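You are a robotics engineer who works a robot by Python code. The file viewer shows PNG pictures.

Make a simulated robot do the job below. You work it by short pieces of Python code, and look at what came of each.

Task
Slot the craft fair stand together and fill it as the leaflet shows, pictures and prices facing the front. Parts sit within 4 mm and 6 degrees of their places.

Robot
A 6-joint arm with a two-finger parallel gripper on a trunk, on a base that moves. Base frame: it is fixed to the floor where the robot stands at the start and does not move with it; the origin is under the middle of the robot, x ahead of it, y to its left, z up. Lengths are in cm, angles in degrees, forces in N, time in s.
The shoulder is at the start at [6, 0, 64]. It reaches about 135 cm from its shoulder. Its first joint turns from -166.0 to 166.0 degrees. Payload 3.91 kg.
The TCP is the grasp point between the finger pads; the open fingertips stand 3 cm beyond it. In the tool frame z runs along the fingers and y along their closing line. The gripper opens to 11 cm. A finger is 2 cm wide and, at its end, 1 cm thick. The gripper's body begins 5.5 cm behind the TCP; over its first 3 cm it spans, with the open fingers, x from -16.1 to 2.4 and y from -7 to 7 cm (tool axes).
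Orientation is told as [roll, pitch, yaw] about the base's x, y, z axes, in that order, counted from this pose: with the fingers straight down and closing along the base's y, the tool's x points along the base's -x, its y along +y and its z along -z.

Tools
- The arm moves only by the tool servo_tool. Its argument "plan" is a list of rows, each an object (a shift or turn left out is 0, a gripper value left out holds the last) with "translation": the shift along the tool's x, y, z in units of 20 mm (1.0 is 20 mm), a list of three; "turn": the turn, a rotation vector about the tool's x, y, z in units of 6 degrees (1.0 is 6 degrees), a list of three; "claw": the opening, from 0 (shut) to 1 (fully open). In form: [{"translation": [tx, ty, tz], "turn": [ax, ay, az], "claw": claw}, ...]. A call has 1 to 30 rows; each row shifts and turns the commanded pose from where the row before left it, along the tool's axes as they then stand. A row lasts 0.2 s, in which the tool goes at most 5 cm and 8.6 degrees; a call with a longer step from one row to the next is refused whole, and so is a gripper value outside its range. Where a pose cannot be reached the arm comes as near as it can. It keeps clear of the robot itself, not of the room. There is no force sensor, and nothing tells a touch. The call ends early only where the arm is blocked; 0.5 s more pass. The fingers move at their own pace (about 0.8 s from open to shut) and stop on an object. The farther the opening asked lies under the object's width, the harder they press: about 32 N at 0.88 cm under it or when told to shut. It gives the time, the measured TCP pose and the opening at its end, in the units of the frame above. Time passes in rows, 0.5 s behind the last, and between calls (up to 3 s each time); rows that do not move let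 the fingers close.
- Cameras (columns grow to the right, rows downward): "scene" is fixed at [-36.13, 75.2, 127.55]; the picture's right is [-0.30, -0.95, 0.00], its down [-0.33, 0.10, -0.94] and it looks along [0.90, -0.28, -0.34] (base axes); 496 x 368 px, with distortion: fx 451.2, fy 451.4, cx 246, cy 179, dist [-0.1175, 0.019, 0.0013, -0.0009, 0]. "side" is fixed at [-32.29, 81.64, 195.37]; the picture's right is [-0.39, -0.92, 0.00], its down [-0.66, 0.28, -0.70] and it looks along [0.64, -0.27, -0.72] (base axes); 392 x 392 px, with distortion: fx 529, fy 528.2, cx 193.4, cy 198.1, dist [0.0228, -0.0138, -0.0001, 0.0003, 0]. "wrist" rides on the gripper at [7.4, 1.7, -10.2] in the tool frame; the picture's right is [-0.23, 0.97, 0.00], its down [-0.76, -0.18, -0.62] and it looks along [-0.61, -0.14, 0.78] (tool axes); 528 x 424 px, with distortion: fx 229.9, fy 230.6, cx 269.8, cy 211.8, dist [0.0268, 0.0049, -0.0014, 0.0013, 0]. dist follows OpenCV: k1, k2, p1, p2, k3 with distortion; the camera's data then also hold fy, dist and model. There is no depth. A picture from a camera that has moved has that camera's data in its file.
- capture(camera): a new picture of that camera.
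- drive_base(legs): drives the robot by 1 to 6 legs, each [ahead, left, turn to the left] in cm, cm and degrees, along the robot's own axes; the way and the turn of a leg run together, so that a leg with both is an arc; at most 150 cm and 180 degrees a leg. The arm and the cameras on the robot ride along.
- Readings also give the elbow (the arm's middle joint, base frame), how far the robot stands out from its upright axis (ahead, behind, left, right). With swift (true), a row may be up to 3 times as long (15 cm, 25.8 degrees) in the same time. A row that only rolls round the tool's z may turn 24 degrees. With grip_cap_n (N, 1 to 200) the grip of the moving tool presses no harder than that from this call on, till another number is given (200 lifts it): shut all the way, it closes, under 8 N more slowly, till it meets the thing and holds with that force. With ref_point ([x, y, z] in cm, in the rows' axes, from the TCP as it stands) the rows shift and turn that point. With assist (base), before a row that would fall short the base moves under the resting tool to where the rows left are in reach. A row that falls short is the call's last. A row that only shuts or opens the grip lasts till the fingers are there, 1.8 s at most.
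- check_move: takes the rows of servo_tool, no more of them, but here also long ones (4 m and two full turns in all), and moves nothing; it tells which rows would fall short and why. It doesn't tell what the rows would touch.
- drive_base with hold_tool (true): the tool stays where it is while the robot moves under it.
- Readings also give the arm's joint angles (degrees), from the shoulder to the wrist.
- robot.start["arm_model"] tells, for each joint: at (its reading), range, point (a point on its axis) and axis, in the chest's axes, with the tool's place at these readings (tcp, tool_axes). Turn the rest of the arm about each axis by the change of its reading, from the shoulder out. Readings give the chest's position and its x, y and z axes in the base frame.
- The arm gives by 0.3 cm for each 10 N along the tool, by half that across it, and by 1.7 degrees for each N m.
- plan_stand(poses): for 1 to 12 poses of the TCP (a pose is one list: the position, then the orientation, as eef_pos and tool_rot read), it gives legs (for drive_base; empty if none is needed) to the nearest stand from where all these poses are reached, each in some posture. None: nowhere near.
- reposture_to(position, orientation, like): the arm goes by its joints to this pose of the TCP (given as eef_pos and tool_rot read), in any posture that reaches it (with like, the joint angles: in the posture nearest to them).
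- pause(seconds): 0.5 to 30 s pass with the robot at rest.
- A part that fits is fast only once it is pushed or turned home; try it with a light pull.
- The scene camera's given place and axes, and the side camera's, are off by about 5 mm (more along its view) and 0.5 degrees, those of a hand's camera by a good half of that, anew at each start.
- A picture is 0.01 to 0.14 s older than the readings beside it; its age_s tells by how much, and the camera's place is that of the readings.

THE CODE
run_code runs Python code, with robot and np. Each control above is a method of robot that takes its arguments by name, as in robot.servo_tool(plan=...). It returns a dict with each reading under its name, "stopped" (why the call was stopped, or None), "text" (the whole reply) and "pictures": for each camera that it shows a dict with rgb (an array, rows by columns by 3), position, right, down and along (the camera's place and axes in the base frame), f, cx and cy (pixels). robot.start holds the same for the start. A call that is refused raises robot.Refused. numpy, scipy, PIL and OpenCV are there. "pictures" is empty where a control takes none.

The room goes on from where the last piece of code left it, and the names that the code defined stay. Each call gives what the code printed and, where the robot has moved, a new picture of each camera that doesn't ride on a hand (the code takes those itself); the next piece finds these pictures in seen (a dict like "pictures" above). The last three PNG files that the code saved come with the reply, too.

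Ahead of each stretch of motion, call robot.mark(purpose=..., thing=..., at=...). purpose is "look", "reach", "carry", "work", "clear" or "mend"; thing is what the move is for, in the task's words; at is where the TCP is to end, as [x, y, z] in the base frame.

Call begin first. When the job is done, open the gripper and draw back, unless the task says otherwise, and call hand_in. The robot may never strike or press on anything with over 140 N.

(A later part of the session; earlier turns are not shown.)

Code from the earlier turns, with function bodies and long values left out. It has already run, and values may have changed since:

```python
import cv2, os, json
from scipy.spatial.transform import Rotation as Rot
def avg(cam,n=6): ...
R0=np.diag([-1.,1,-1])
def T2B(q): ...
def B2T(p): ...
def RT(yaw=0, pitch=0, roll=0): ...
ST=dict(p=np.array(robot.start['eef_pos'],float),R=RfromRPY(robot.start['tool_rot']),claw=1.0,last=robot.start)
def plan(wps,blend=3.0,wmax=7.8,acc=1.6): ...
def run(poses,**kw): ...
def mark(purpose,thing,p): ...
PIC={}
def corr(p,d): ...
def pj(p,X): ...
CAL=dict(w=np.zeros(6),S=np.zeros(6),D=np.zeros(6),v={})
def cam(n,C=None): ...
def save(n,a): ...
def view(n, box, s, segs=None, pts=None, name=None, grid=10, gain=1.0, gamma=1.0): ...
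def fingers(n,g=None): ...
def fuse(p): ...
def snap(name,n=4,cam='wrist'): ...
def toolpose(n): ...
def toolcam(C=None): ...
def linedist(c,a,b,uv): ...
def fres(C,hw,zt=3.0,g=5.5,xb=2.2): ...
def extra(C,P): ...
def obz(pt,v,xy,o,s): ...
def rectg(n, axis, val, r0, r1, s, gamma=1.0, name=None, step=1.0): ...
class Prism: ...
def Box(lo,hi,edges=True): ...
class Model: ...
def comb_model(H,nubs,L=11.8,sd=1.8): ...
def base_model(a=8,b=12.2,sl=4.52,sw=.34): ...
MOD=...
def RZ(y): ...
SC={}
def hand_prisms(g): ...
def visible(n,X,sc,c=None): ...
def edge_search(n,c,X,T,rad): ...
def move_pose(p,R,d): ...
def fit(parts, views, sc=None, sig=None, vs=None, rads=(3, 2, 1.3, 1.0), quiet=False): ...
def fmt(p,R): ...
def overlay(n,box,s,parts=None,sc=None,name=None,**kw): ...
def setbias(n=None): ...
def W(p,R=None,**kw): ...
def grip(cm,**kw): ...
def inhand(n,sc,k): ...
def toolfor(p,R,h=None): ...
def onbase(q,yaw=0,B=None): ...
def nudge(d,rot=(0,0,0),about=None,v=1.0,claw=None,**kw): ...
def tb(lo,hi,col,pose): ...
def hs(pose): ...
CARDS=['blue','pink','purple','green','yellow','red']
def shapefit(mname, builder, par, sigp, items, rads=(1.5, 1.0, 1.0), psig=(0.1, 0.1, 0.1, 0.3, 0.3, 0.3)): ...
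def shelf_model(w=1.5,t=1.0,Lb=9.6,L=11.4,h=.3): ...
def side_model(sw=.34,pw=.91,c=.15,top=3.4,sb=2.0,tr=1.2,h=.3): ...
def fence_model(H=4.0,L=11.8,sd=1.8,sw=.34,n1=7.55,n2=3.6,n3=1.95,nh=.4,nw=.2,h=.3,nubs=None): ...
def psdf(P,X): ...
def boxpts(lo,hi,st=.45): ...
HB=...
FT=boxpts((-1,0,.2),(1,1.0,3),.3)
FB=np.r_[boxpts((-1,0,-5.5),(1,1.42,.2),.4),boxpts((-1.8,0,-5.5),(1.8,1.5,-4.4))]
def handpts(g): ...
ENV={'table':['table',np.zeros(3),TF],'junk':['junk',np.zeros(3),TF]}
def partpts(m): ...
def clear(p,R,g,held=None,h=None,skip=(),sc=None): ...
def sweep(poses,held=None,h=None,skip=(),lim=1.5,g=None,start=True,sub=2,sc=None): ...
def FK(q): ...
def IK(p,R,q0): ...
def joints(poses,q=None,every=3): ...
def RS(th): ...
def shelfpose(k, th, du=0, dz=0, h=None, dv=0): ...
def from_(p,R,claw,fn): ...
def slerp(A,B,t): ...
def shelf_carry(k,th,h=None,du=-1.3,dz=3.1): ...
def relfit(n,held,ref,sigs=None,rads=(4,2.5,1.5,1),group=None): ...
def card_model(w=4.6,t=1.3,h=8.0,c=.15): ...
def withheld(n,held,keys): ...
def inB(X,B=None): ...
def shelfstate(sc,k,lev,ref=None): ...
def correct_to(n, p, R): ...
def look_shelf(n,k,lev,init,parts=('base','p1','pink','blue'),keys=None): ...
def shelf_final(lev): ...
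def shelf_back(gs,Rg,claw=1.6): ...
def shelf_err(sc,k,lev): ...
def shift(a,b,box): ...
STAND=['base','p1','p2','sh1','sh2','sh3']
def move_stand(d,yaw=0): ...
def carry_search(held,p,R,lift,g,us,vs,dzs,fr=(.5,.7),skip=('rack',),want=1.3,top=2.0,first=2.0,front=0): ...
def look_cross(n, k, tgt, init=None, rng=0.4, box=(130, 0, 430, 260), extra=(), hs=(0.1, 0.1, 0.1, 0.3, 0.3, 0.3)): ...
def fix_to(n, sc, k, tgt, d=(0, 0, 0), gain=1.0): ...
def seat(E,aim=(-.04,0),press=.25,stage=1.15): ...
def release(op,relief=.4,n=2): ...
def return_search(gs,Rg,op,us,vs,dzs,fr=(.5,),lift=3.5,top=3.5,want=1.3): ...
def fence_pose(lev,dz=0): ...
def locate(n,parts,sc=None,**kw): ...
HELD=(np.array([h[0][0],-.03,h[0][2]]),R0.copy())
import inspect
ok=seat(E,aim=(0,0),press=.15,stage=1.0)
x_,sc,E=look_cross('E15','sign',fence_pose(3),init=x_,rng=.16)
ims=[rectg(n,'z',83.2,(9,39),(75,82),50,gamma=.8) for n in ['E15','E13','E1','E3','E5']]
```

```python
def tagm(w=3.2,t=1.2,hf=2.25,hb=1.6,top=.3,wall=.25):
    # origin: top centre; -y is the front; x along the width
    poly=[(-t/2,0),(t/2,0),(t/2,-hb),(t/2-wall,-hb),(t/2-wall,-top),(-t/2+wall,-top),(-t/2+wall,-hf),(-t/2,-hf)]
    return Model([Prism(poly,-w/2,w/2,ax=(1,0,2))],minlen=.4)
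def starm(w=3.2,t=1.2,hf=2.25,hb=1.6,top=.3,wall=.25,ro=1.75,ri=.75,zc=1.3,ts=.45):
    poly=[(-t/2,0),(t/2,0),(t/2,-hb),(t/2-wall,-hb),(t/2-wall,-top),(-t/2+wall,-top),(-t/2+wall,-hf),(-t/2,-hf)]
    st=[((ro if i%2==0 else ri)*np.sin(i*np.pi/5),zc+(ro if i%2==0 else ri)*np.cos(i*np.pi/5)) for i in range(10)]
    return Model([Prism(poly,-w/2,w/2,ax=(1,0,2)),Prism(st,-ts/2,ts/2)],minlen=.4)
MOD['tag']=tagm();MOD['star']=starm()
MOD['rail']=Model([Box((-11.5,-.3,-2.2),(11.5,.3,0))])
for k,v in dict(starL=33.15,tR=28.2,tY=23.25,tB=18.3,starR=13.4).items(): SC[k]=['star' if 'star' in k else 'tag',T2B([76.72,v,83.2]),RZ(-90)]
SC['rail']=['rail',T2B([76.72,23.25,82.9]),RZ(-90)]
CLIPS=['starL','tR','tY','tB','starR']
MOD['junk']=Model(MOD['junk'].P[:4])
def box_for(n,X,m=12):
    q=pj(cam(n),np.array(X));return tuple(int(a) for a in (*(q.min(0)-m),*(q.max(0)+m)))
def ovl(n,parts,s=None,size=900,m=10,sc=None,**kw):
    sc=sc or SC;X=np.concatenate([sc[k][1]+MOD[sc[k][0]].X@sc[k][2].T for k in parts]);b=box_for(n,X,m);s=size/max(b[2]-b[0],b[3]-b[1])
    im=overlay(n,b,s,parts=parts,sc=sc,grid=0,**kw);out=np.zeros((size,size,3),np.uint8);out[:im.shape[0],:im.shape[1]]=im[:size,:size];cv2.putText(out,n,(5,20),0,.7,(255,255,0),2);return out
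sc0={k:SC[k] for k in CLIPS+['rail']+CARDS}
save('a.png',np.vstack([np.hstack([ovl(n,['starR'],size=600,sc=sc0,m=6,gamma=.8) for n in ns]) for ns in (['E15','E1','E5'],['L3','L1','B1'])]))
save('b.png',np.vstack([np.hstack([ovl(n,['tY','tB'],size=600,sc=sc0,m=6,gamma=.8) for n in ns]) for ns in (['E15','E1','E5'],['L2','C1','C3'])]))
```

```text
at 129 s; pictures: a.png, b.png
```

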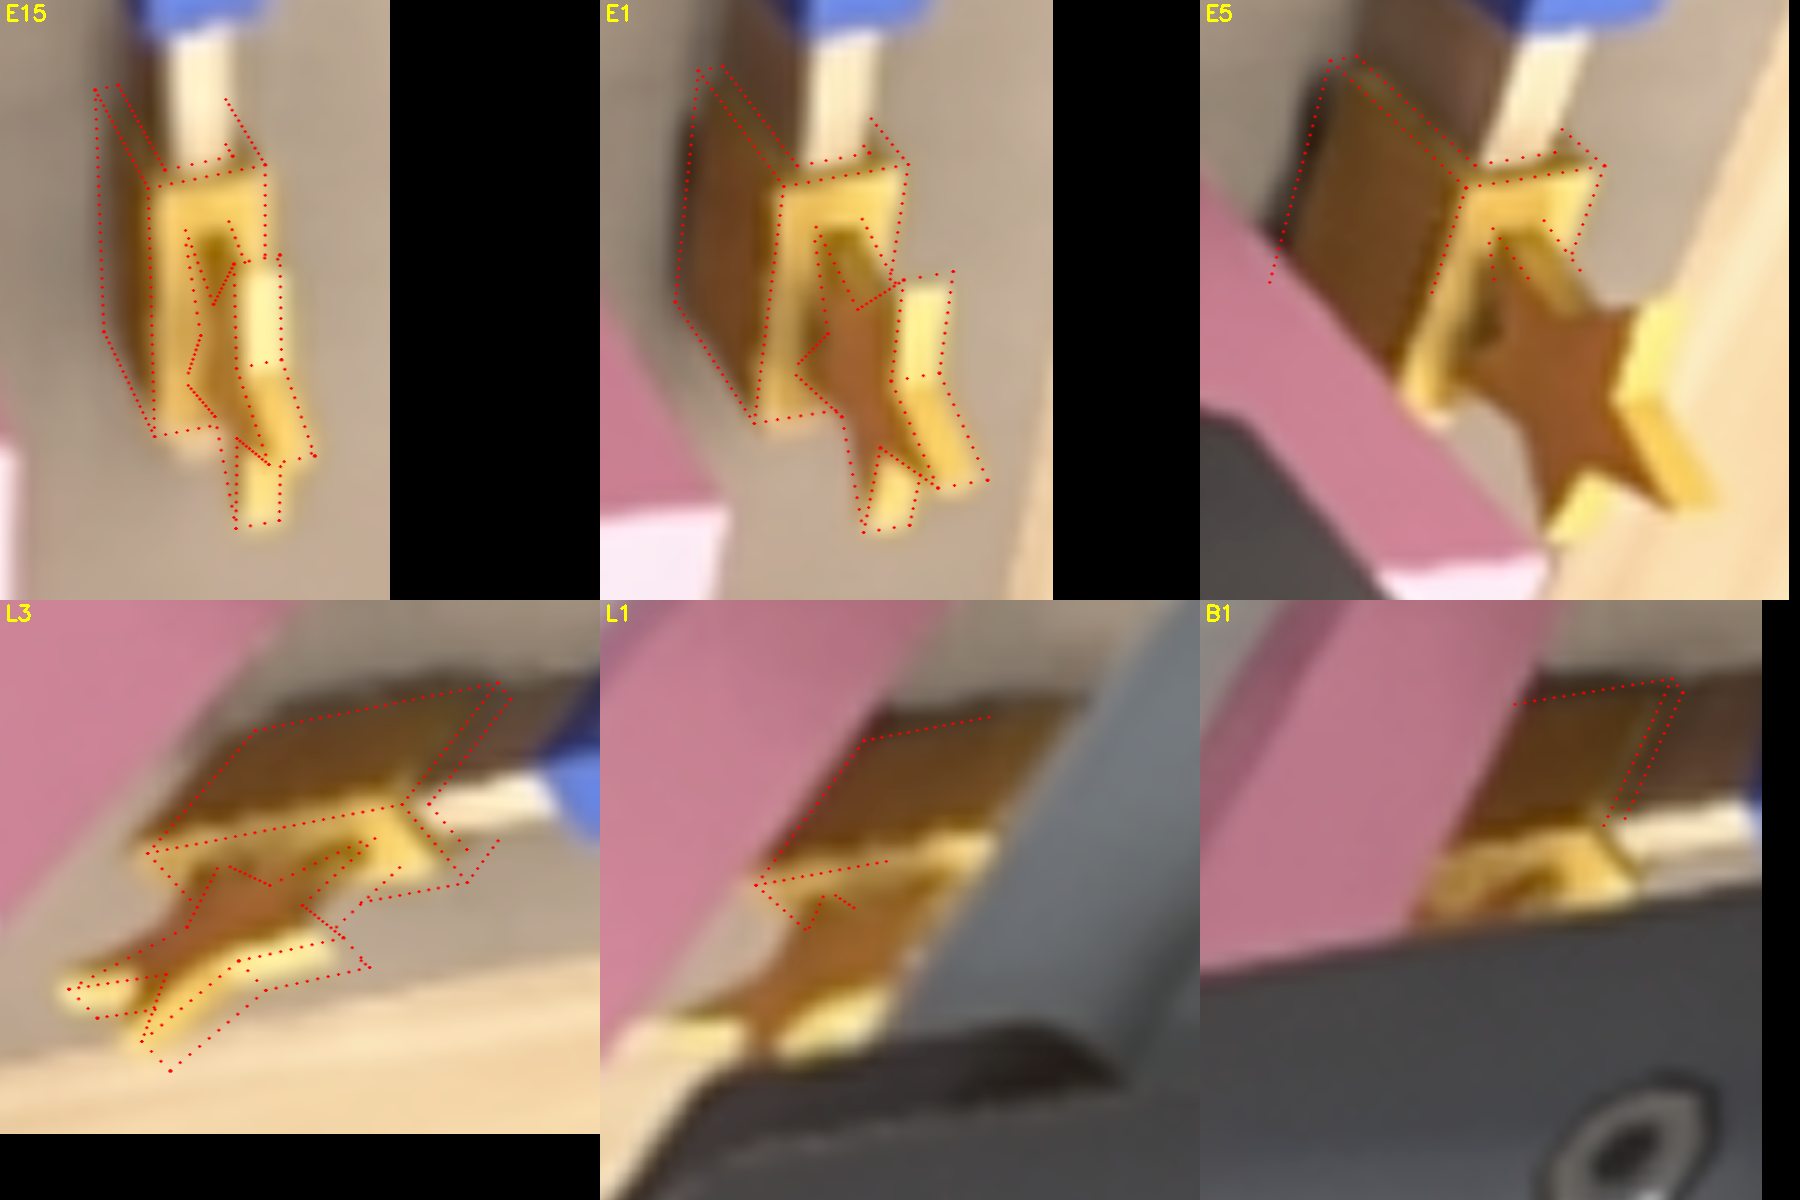

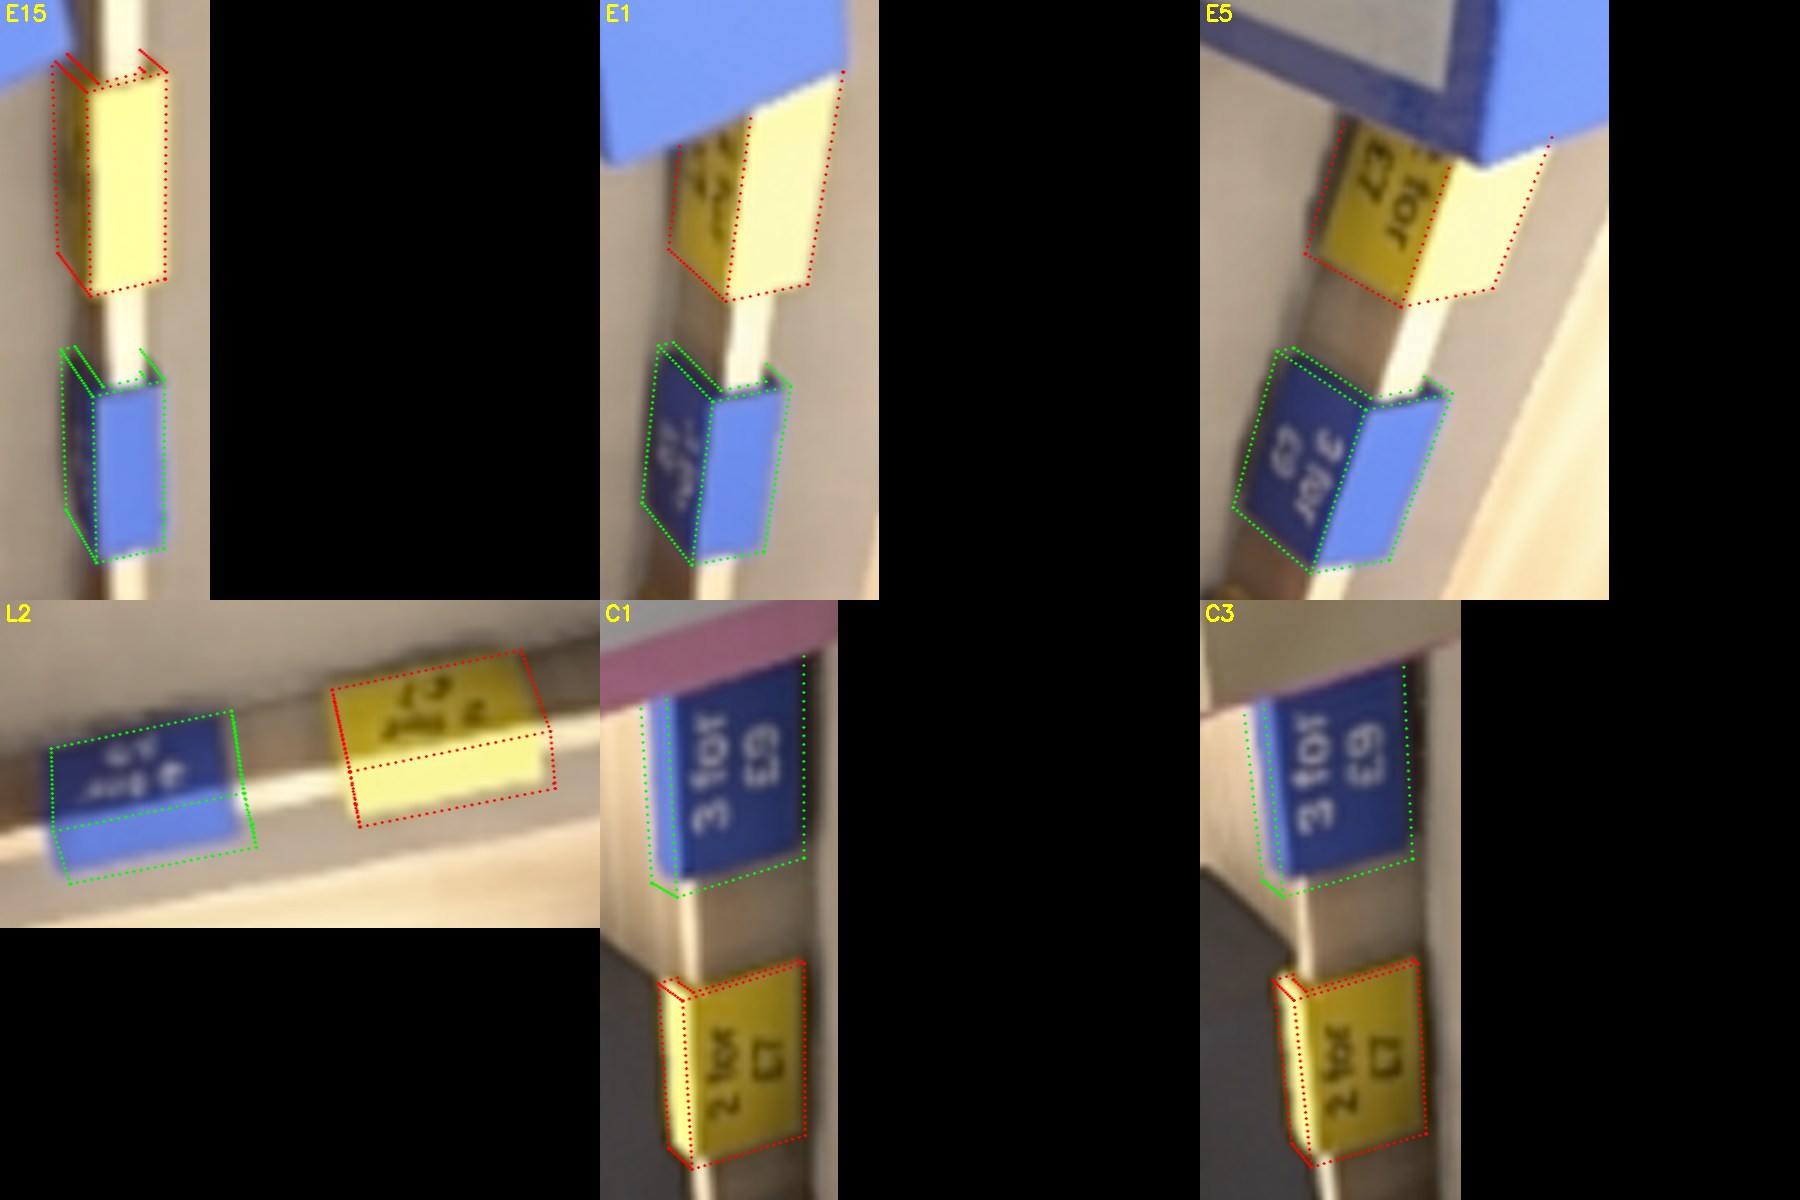

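```python
sc0={k:list(SC[k]) for k in CLIPS+['rail']+CARDS+['base']}
V=['E15','E14','E13','E1','E3','E5','C1','C2','C3']
fit(CLIPS+['rail'],V,sc=sc0,sig={k:[.2,.2,.2,.7,.7,.7] for k in CLIPS+['rail']},rads=(1.5,1.0,1.0))
for k,v in HB.items(): print(k,v.min(0),v.max(0))
print(FT.min(0),FT.max(0),FB.min(0),FB.max(0))
items=[(n,sc0,k) for n in ['E15','E1','E3','E5','C1','C2','C3'] for k in ['tY','tB']]
TAGP=shapefit('tag',tagm,[3.2,1.2,2.25,1.6,.3,.25],np.array([.1,.1,.2,.3,.1,.05]),items)
items=[(n,sc0,k) for n in ['E15','E14','E1','E3','L3'] for k in ['starR']]+[(n,sc0,'starL') for n in ['E15','E13']]
STARP=shapefit('star',starm,list(TAGP)+[1.75,.75,1.3,.45],np.array([.03,.03,.2,.1,.03,.03,.15,.15,.15,.1]),items)
```

```text
starL [76.78 33.18 83.1 ] [ -0.46   0.13 -89.93] d [-0.03  0.06 -0.1  -0.46  0.13  0.07] sd [0.01 0.02 0.05 0.26 0.36 0.45] {'E15': (90, 0.21), 'E14': (88, 0.28), 'E13': (100, 0.26), 'E1': (44, 0.34), 'E3': (23, 0.3)}
tR [76.78 28.18 83.03] [  0.58  -0.04 -89.71] d [ 0.02  0.06 -0.17  0.58 -0.04  0.29] sd [0.01 0.01 0.02 0.5  0.52 0.44] {'E15': (85, 0.32), 'E14': (90, 0.23), 'E13': (101, 0.2), 'E1': (31, 0.54), 'E3': (14, 0.21), 'C1': (51, 0.43), 'C2': (54, 0.3), 'C3': (48, 0.34)}
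tY [76.79 23.2  83.06] [  0.38   0.29 -89.86] d [ 0.05  0.07 -0.14  0.38  0.29  0.14] sd [0.01 0.01 0.01 0.44 0.4  0.38] {'E15': (86, 0.15), 'E14': (96, 0.28), 'E13': (90, 0.2), 'E1': (55, 0.34), 'E3': (43, 0.2), 'E5': (37, 0.91), 'C1': (92, 0.32), 'C2': (96, 0.35), 'C3': (90, 0.37)}
tB [76.83 18.17 83.01] [ -0.28   0.05 -89.7 ] d [ 0.13  0.11 -0.19 -0.28  0.05  0.3 ] sd [0.01 0.01 0.01 0.4  0.42 0.35] {'E15': (89, 0.28), 'E14': (90, 0.32), 'E13': (88, 0.41), 'E1': (80, 0.34), 'E3': (82, 0.28), 'E5': (81, 0.63), 'C1': (47, 0.26), 'C2': (58, 0.28), 'C3': (43, 0.21)}
starR [76.81 13.22 83.06] [ -0.24   0.83 -89.27] d [ 0.18  0.09 -0.14 -0.25  0.83  0.73] sd [0.03 0.01 0.03 0.26 0.48 0.34] {'E15': (164, 0.21), 'E14': (170, 0.26), 'E13': (163, 0.27), 'E1': (160, 0.28), 'E3': (95, 0.29), 'E5': (55, 0.36)}
rail [76.78 23.25 82.77] [  0.34  -0.17 -89.97] d [ 0.    0.06 -0.13  0.34 -0.17  0.03] sd [0.2  0.01 0.02 0.4  0.23 0.13] {'E15': (98, 0.17), 'E14': (95, 0.18), 'E13': (93, 0.21), 'E1': (66, 0.28), 'E3': (56, 0.21), 'E5': (45, 0.55), 'C1': (72, 0.28), 'C2': (89, 0.45), 'C3': (85, 0.31)}
body [ -2.4   -5.35 -10.  ] [ 2.4   5.35 -5.5 ]
over [-16.2  -5.  -13.5] [-11.    3.5  -6.2]
cam [  6.3   0.  -14. ] [10.5  3.7 -8.9]
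wrist [ -5.5  -5.5 -26. ] [  5.5   5.5 -10. ]
[-1.   0.   0.2] [1. 1. 3.] [-1.8  0.  -5.5] [1.8 1.5 0.2]
tag [3.178, 1.17, 2.424, 1.6, 0.296, 0.229] +- [0.018, 0.011, 0.015, 0.3, 0.052, 0.023]
star [3.167, 1.172, 2.508, 1.6, 0.297, 0.232, 1.689, 0.762, 1.373, 0.404] +- [0.022, 0.016, 0.046, 0.1, 0.026, 0.028, 0.019, 0.024, 0.025, 0.012]
at 129 s; pictures: none, as the robot has not moved
```

```python
for k,v in dict(starL=33.18,tR=28.18,tY=23.19,tB=18.19,starR=13.2).items(): SC[k]=['star' if 'star' in k else 'tag',T2B([76.8,v,83.1]),RZ(-89.95)]
SC['rail']=['rail',T2B([76.8,23.2,82.8]),RZ(-89.95)]
print(robot.start['arm_model'])
tp,tR=toolpose('E15')
segs=[]
for z in range(-5,-40,-5):
    for r in (4,):
        a=np.linspace(0,2*np.pi,25);C=tp+np.c_[r*np.cos(a),r*np.sin(a),np.full(25,z)]@tR.T
        segs+=[(C[i],C[i+1],(255,0,0)) for i in range(24)]
save('a.png',view('S_',(200,0,400,170),8,segs=segs,gamma=.7))
save('b.png',view('D_',(140,70,340,230),8,segs=segs,gamma=.7))
```

```text
{'at': [-84.48, -0.87, 0.0, 88.54, 0.02, 92.12, 84.54], 'range': [[-164.0, 164.0], [-84.0, 118.0], [0.0, 0.0], [2.0, 147.0], [-164.0, 164.0], [-115.0, 115.0], [-172.0, 172.0]], 'point': [[-0.06, -0.1, -14.94], [-0.07, -0.13, 0.06], [-0.12, -0.43, 17.84], [0.22, 3.46, 59.41], [1.88, 20.68, 64.78], [5.45, 57.68, 66.37], [5.46, 57.72, 59.37]], 'axis': [[0.0011, 0.002, -1.0], [-0.9954, 0.0962, -0.0009], [0.0, 0.0, 0.0], [-0.9954, 0.0962, -0.0009], [0.096, 0.9945, 0.0427], [-0.9954, 0.0962, -0.0005], [0.0011, 0.0057, -1.0]], 'slides': [False, False, False, False, False, False, False], 'tcp': [5.47, 57.8, 45.87], 'tool_axes': [[-1.0, 0.001, -0.0011], [0.001, 1.0, 0.0057], [0.0011, 0.0057, -1.0]]}
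at 129 s; pictures: a.png, b.png
```

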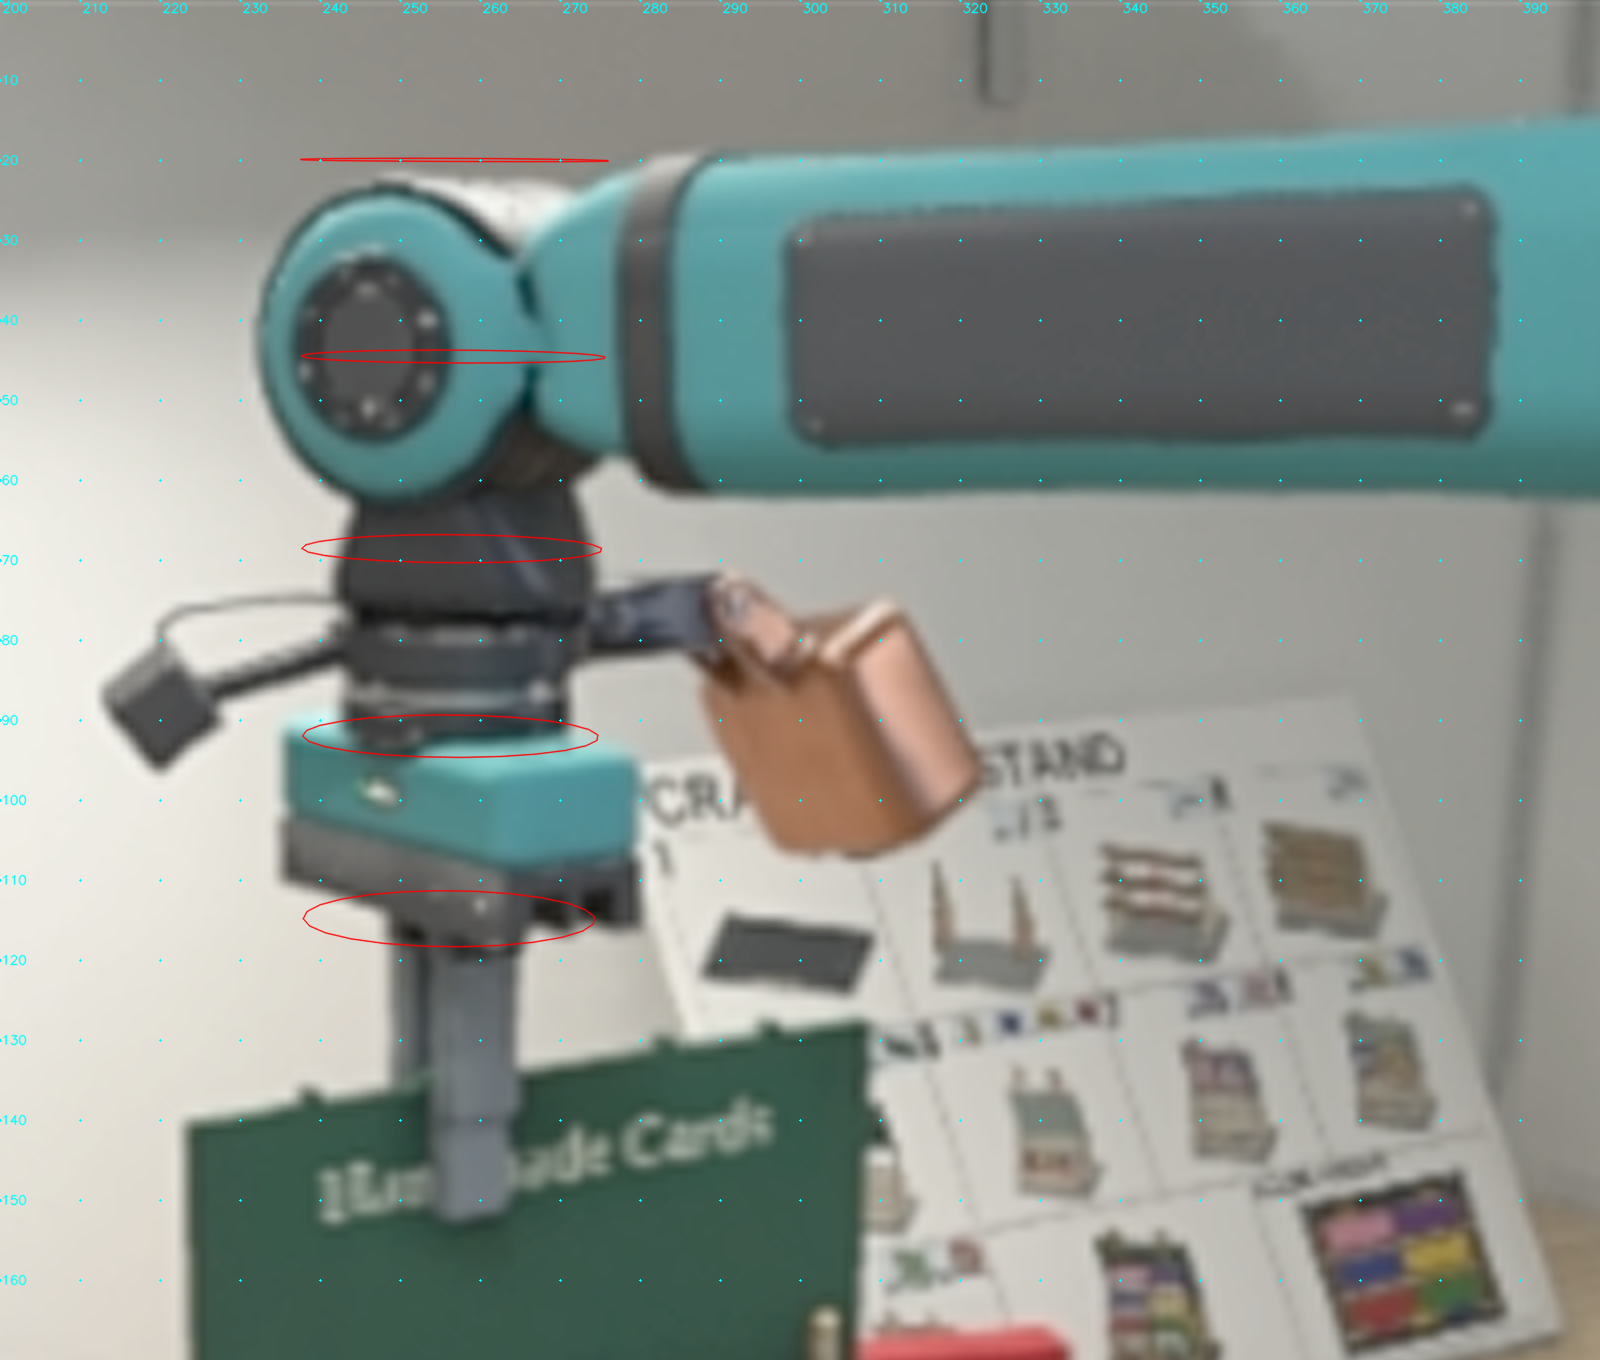

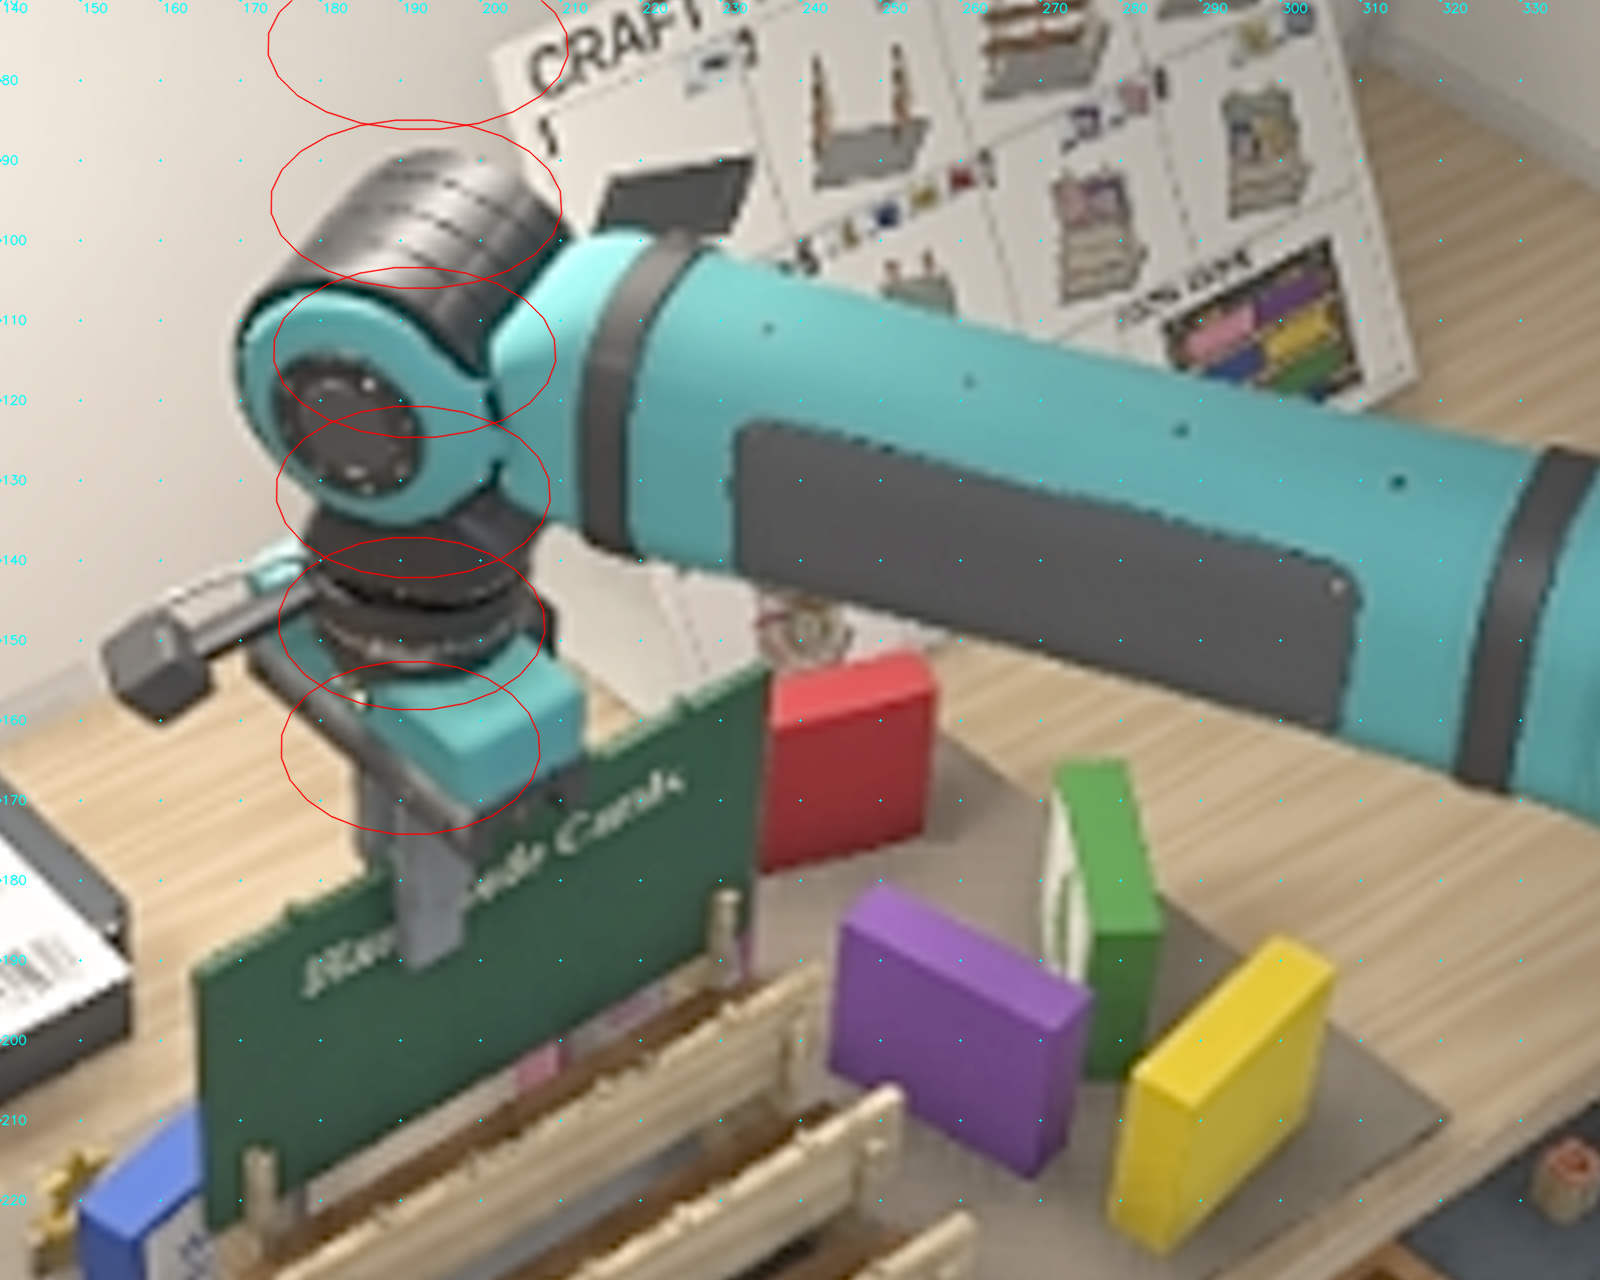

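```python
def cylpts(r,z0,z1,step=.6,caps=True):
    a=np.linspace(0,2*np.pi,int(2*np.pi*r/step),endpoint=False);zs=np.linspace(z0,z1,int(abs(z1-z0)/step)+2)
    P=[np.c_[r*np.cos(a),r*np.sin(a),np.full(len(a),z)] for z in zs]
    if caps: P+=[np.c_[q*np.cos(a),q*np.sin(a),np.full(len(a),z)] for z in (z0,z1) for q in (r*.5,r*.78)]
    return np.concatenate(P)
HB['wrist']=cylpts(3.5,-10,-17.5)
def boxpts(lo,hi,step=.8):
    g=np.stack(np.meshgrid(*[np.linspace(a,b,int((b-a)/step)+2) for a,b in zip(lo,hi)]),-1).reshape(-1,3)
    return g[(np.isclose(g,lo)|np.isclose(g,hi)).any(1)]
HB['brk']=np.r_[boxpts((-11,-3,-14.8),(-3,3,-11.4)),boxpts((3,0,-14.2),(7,2.6,-10.3))]
FA=cylpts(4.45,4,26,caps=False);WH=cylpts(4.3,-5,5)
def armframe(p,R):
    S=np.array(ST['last']['chest position'])+[-.07,-.13,.06];w=p-20.5*R[:,2];d=w-S;h=np.r_[d[:2],0]/np.linalg.norm(d[:2]);D=np.linalg.norm(d)
    el=np.arctan2(d[2],np.linalg.norm(d[:2]));b=np.arccos(np.clip((54.91**2+D*D-59.46**2)/(2*54.91*D),-1,1));s=el-b-np.radians(4.83)
    z=-(h*np.cos(s)+np.array([0,0,np.sin(s)]));y=np.cross([0,0,1],h);return w,z,y
def armpts(p,R):
    w,z,y=armframe(p,R);k=np.cross(z,R[:,2]);k/=np.linalg.norm(k);a=np.cross(k,z)
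    return np.r_[w+FA@np.array([np.cross(y,z),y,z]),w+WH@np.array([a,z,k])]
def clear(p,R,g,held=None,h=None,skip=(),sc=None):
    H=handpts(g);out={}
    if held: h=h or HELD;H['part']=h[0]+partpts(SC[held][0])@h[1].T
    H['arm']=(armpts(p,R)-p)@R
    names=list(H);X=p+np.concatenate([H[k] for k in names])@R.T;cut=np.cumsum([0]+[len(H[k]) for k in names])
    for k,(m,q,Q) in {**(sc or SC),**ENV}.items():
        if k==held or k in skip: continue
        Y=(X-q)@Q;d=np.full(len(X),9.)
        for P in MOD[m].P:
            Z=Y@P.M;near=(Z[:,0]>P.lo[0]-3)&(Z[:,0]<P.hi[0]+3)&(Z[:,2]>P.lo[1]-3)&(Z[:,2]<P.hi[1]+3)&(Z[:,1]>P.t0-3)&(Z[:,1]<P.t1+3)
            if near.any(): d[near]=np.minimum(d[near],psdf(P,Y[near]))
        for i,nm in enumerate(names): out[(nm,k)]=d[cut[i]:cut[i+1]].min()
    return out
def near(c,lim=2): return ', '.join('%s-%s %.2f'%(*k,v) for k,v in sorted(c.items(),key=lambda kv:kv[1]) if v<lim)
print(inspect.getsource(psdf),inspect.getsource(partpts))
X=armpts(*toolpose('E15'))
im=view('S_',(200,0,400,170),6,gamma=.7,pts=X[::7],name='a.png')
SCF={k:list(v) for k,v in SC.items()};SCF['sign'][1:]=fence_pose(3)
def clip_tgt(k):
    v=dict(starL=6.,starR=-6.,tR=5.6,tY=0,tB=-5.6)[k]
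    return onbase((6,v,21.34+.3),-90) if 'star' in k else onbase((-6,v,4.34+.3),-90)
for k in CLIPS:
    for ov in (1.0,1.4):
        p=SC[k][1]+[0,0,3-ov];print(k,ov,near(clear(p,RT(-90),1.7,sc=SCF,skip=(k,'rail')),2.5),'slope',np.degrees(np.arcsin(armframe(p,RT(-90))[1][2])).round(1))
```

```text
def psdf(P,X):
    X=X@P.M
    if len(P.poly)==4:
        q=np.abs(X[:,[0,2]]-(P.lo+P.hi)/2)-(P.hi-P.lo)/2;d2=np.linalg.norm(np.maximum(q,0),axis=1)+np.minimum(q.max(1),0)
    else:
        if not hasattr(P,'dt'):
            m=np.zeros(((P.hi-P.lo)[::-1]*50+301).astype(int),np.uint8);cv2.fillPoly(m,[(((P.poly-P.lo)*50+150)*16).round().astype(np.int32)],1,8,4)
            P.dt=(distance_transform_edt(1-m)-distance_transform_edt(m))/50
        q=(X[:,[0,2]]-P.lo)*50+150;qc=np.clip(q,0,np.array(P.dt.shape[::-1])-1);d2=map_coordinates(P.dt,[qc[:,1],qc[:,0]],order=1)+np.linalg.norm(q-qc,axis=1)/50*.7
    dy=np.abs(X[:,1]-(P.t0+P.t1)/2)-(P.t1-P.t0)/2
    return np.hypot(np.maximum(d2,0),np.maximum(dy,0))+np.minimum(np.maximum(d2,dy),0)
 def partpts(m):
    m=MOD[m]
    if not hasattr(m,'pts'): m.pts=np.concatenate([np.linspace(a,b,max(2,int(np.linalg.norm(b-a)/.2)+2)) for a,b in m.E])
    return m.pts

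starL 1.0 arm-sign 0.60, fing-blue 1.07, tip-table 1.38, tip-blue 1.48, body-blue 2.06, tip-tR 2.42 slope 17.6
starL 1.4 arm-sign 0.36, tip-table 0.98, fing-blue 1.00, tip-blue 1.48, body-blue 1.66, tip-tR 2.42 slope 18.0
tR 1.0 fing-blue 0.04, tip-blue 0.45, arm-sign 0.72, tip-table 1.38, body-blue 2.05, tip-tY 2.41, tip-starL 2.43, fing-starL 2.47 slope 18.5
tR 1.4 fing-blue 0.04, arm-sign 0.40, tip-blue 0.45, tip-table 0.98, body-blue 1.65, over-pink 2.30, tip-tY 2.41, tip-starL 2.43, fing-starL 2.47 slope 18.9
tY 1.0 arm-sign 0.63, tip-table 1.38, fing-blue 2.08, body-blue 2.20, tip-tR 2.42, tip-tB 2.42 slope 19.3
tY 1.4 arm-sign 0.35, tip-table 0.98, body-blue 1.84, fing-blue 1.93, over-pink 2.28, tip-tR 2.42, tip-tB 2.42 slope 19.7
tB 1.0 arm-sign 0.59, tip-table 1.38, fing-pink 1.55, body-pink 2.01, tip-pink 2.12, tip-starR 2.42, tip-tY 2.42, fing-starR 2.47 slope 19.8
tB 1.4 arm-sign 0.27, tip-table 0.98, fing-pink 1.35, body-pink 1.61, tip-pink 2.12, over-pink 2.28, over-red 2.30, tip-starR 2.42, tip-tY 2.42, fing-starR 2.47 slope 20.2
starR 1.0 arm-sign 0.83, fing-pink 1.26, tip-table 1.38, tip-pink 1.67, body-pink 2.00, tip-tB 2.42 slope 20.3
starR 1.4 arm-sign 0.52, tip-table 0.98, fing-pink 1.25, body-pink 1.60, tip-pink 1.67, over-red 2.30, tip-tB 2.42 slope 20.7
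at 129 s; pictures: a.png
```

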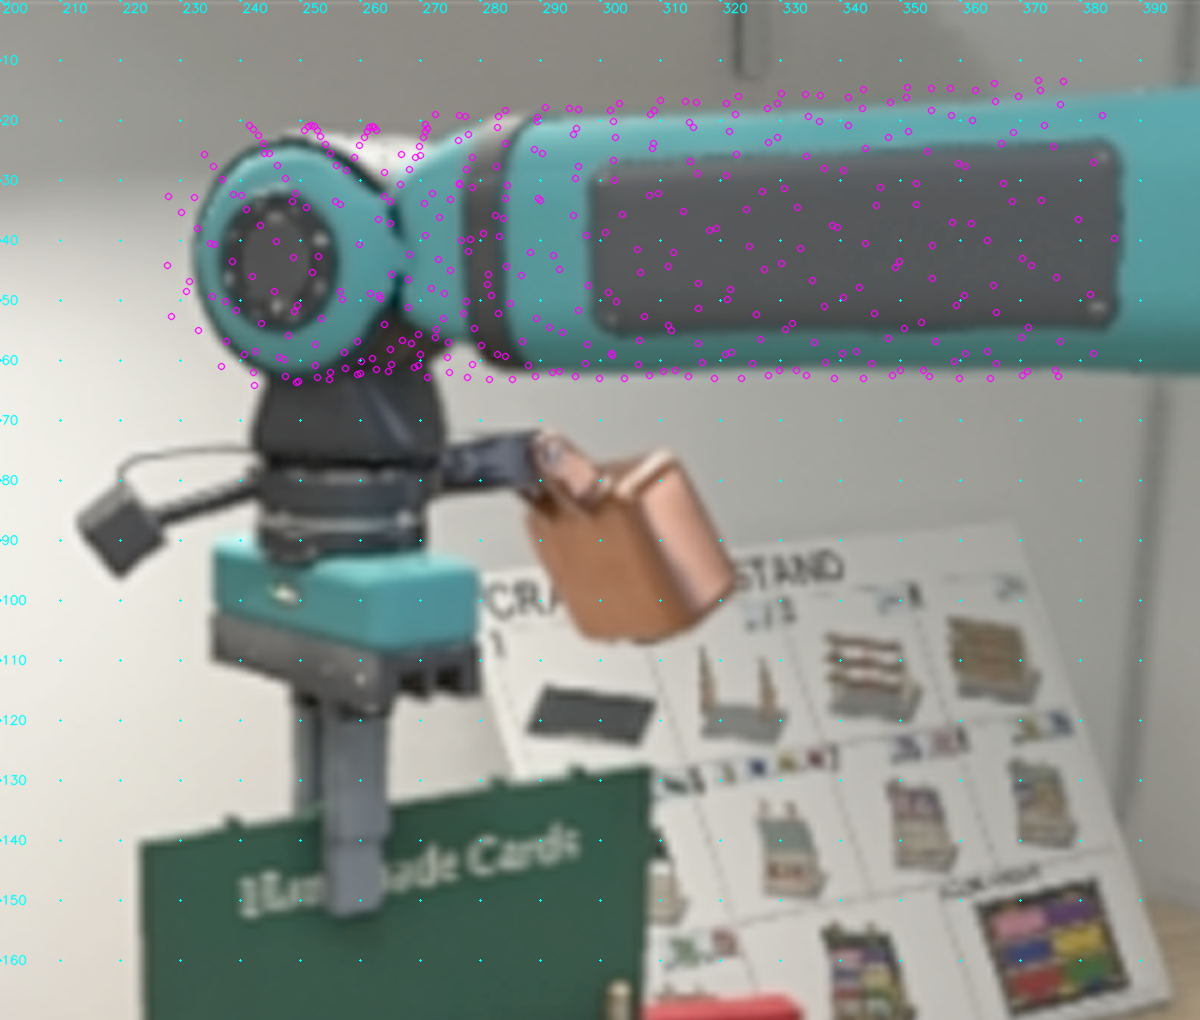

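```python
FA=cylpts(4.25,4,26,caps=False);WH=cylpts(4.2,-5,5)
for k in CLIPS: SCF[k][1:]=clip_tgt(k)
def box_grip(k,x,ov,flip=False,pitch=0,sc=None,lean=0):
    # tool across the box's thickness; x: place along the box's own x (its right, seen from the picture side)
    p,R=(sc or SC)[k][1:];Rt=R@Rot.from_euler('z',180 if flip else 0,degrees=True).as_matrix()@Rot.from_euler('y',-pitch,degrees=True).as_matrix()@R0
    tip=p+R@[x,0,7.89-ov];return tip-3*Rt[:,2],Rt
for k in ['pink','blue']:
    for x in (0,2,3,3.6):
        p,R=box_grip(k,x,1.4);print(k,x,B2T(p),near(clear(p,R,3.6,sc=SCF,skip=(k,)),2.))
```

```text
pink 0 [71.8  11.3  90.21] body-sign -0.26, fing-p1 0.50, body-p1 0.92, tip-p1 0.93, wrist-sign 1.34, fing-sign 1.55, arm-starR 1.78, body-starR 1.86
pink 2 [71.69  9.3  90.22] body-sign -0.15, body-p1 1.12, fing-sign 1.55, wrist-sign 1.57, fing-p1 1.61
pink 3 [71.63  8.3  90.22] body-sign 0.11, fing-sign 1.71, body-p1 1.85, wrist-sign 1.95
pink 3.6 [71.6   7.7  90.22] body-sign 0.71
blue 0 [72.33 31.14 90.15] body-sign -0.27, arm-starL 0.81, body-p2 0.86, fing-p2 1.22, body-starL 1.50, tip-p2 1.62, wrist-starL 1.66, fing-sign 1.77, wrist-sign 1.87
blue 2 [72.75 29.18 90.15] body-sign 0.06, arm-starL 1.13, body-starL 1.51, wrist-starL 2.00
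blue 3 [72.96 28.2  90.15] body-sign 0.26, arm-starL 1.51, body-starL 1.62
blue 3.6 [73.08 27.61 90.15] body-sign 0.39, body-starL 1.69, arm-starL 1.83
at 129 s; pictures: none, as the robot has not moved
```

```python
mark('clear','sign',ST['p']+[0,0,4.5])
release(1.5,.25); SC['sign'][1:]=fence_pose(3); STAND.append('sign')
OV=1.0
def clip_grip(k,dv=0): return SC[k][1]+T2B([0,dv,3-OV]),RT(-90)
gs,Rg=clip_grip('tY')
p0=ST['p'].copy();top=B2T(gs)*[1,1,0]+[0,0,108.6]
wp=[dict(p=p0+[0,0,3.0],v=2.5,b=0),dict(p=p0+[0,0,5.6],v=3,b=2),W(T2B(top),Rg,b=5,claw=2.3/11),W(gs+[0,0,7],b=0),W(gs+[0,0,2.2],v=2)]
P=plan(wp);b=sweep(P,lim=2.0);joints(P)
```

```text
t 130.2  TCP(table) [ 66.52  26.1  103.49] err(table) [-0.06 -0.32  0.18] rot err(table) [ 0.32 -0.35  0.13] grip 1.49 J [-40.4, 6.6, 0.0, 86.2, 0.0, 86.9, 115.1]  
12 rows; nearest: tip-sign 0.31@0.5, fing-sign 0.31@0.5, tip-tY 1.31@12, tip-rail 1.71@12
J min [-40.   7.   0.  72.  -0.  73. 110.] max [-35.  17.   0.  91.   0.  94. 115.] step [2. 3. 0. 4. 0. 4. 2.] end [-35.  17.   0.  91.  -0.  73. 110.]
at 130 s; pictures: scene, side
```

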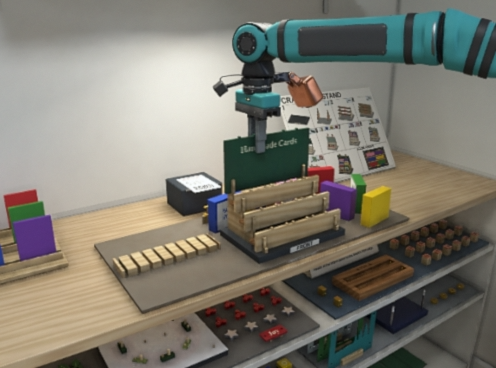

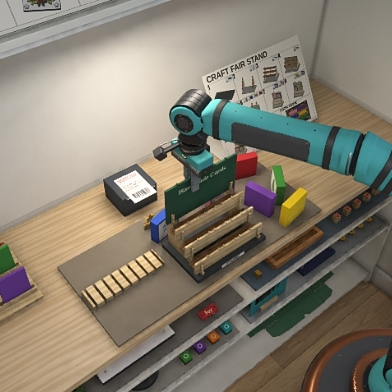

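```python
top=B2T(gs)*[1,1,0]+[0,0,109.3]
wp=[dict(p=p0+[0,0,3.0],v=2.5,b=0),dict(p=p0+[0,0,6.6],v=3,b=2),W(T2B(top),Rg,b=5,claw=2.3/11),W(gs+[0,0,7],b=0),W(gs+[0,0,2.2],v=2)]
P=plan(wp);b=sweep(P,lim=2.0)
for p,R,c in P: print(B2T(p),round(c*11,2))
mark('reach','yellow price tag',gs)
run(P)
def railparts(): return [k for k in CLIPS if np.linalg.norm(B2T(SC[k][1])[0]-76.8)<.5 and k not in DONE]+['rail']
DONE=[]
snap('T1');x_=locate('T1',railparts()+['blue','pink'],init=[.4,.05,-.12,0,0,.1],rng=.4)
overlay('T1',(170,60,390,260),7,parts=railparts()+['blue','pink'],name='a.png',grid=0,gamma=.8)
PIC['S_']=avg('scene');PIC['D_']=avg('side')
save('b.png',np.hstack([view('S_',(190,70,340,200),6,grid=0,gamma=.7),view('D_',(130,120,280,250),6,grid=0,gamma=.7)]))
```

```text
12 rows; nearest: tip-sign 0.31@0.5, fing-sign 0.31@0.5, tip-tY 1.31@12, tip-rail 1.71@12
[ 66.57  26.42 104.89] 1.5
[ 66.57  26.42 107.5 ] 1.5
[ 68.11  25.93 109.8 ] 1.62
[ 72.08  24.67 109.52] 1.94
[ 75.62  23.55 107.91] 2.25
[ 76.6   23.24 103.96] 2.3
[76.6  23.24 99.79] 2.3
[76.6  23.24 95.64] 2.3
[76.6  23.24 92.5 ] 2.3
[76.6  23.24 90.47] 2.3
[76.6  23.24 88.48] 2.3
[76.6  23.24 87.2 ] 2.3
t 133.1  TCP(table) [76.38 23.24 88.85] err(table) [-0.22 -0.    1.65] rot err(table) [ 0.55  0.75 -0.1 ] grip 2.25 J [-34.9, 16.2, 0.0, 89.2, 0.9, 75.3, 109.3]  
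T1 pose-cmd [-0.21  0.02  1.68] [ 0.58  0.76 -0.08]
locate T1 true-read [ 0.28  0.19  0.03  0.02 -0.03  0.02] sd [0.01 0.02 0.03 0.11 0.11 0.06] n 327 med 0.27
at 133 s; pictures: scene, side, a.png, b.png
```

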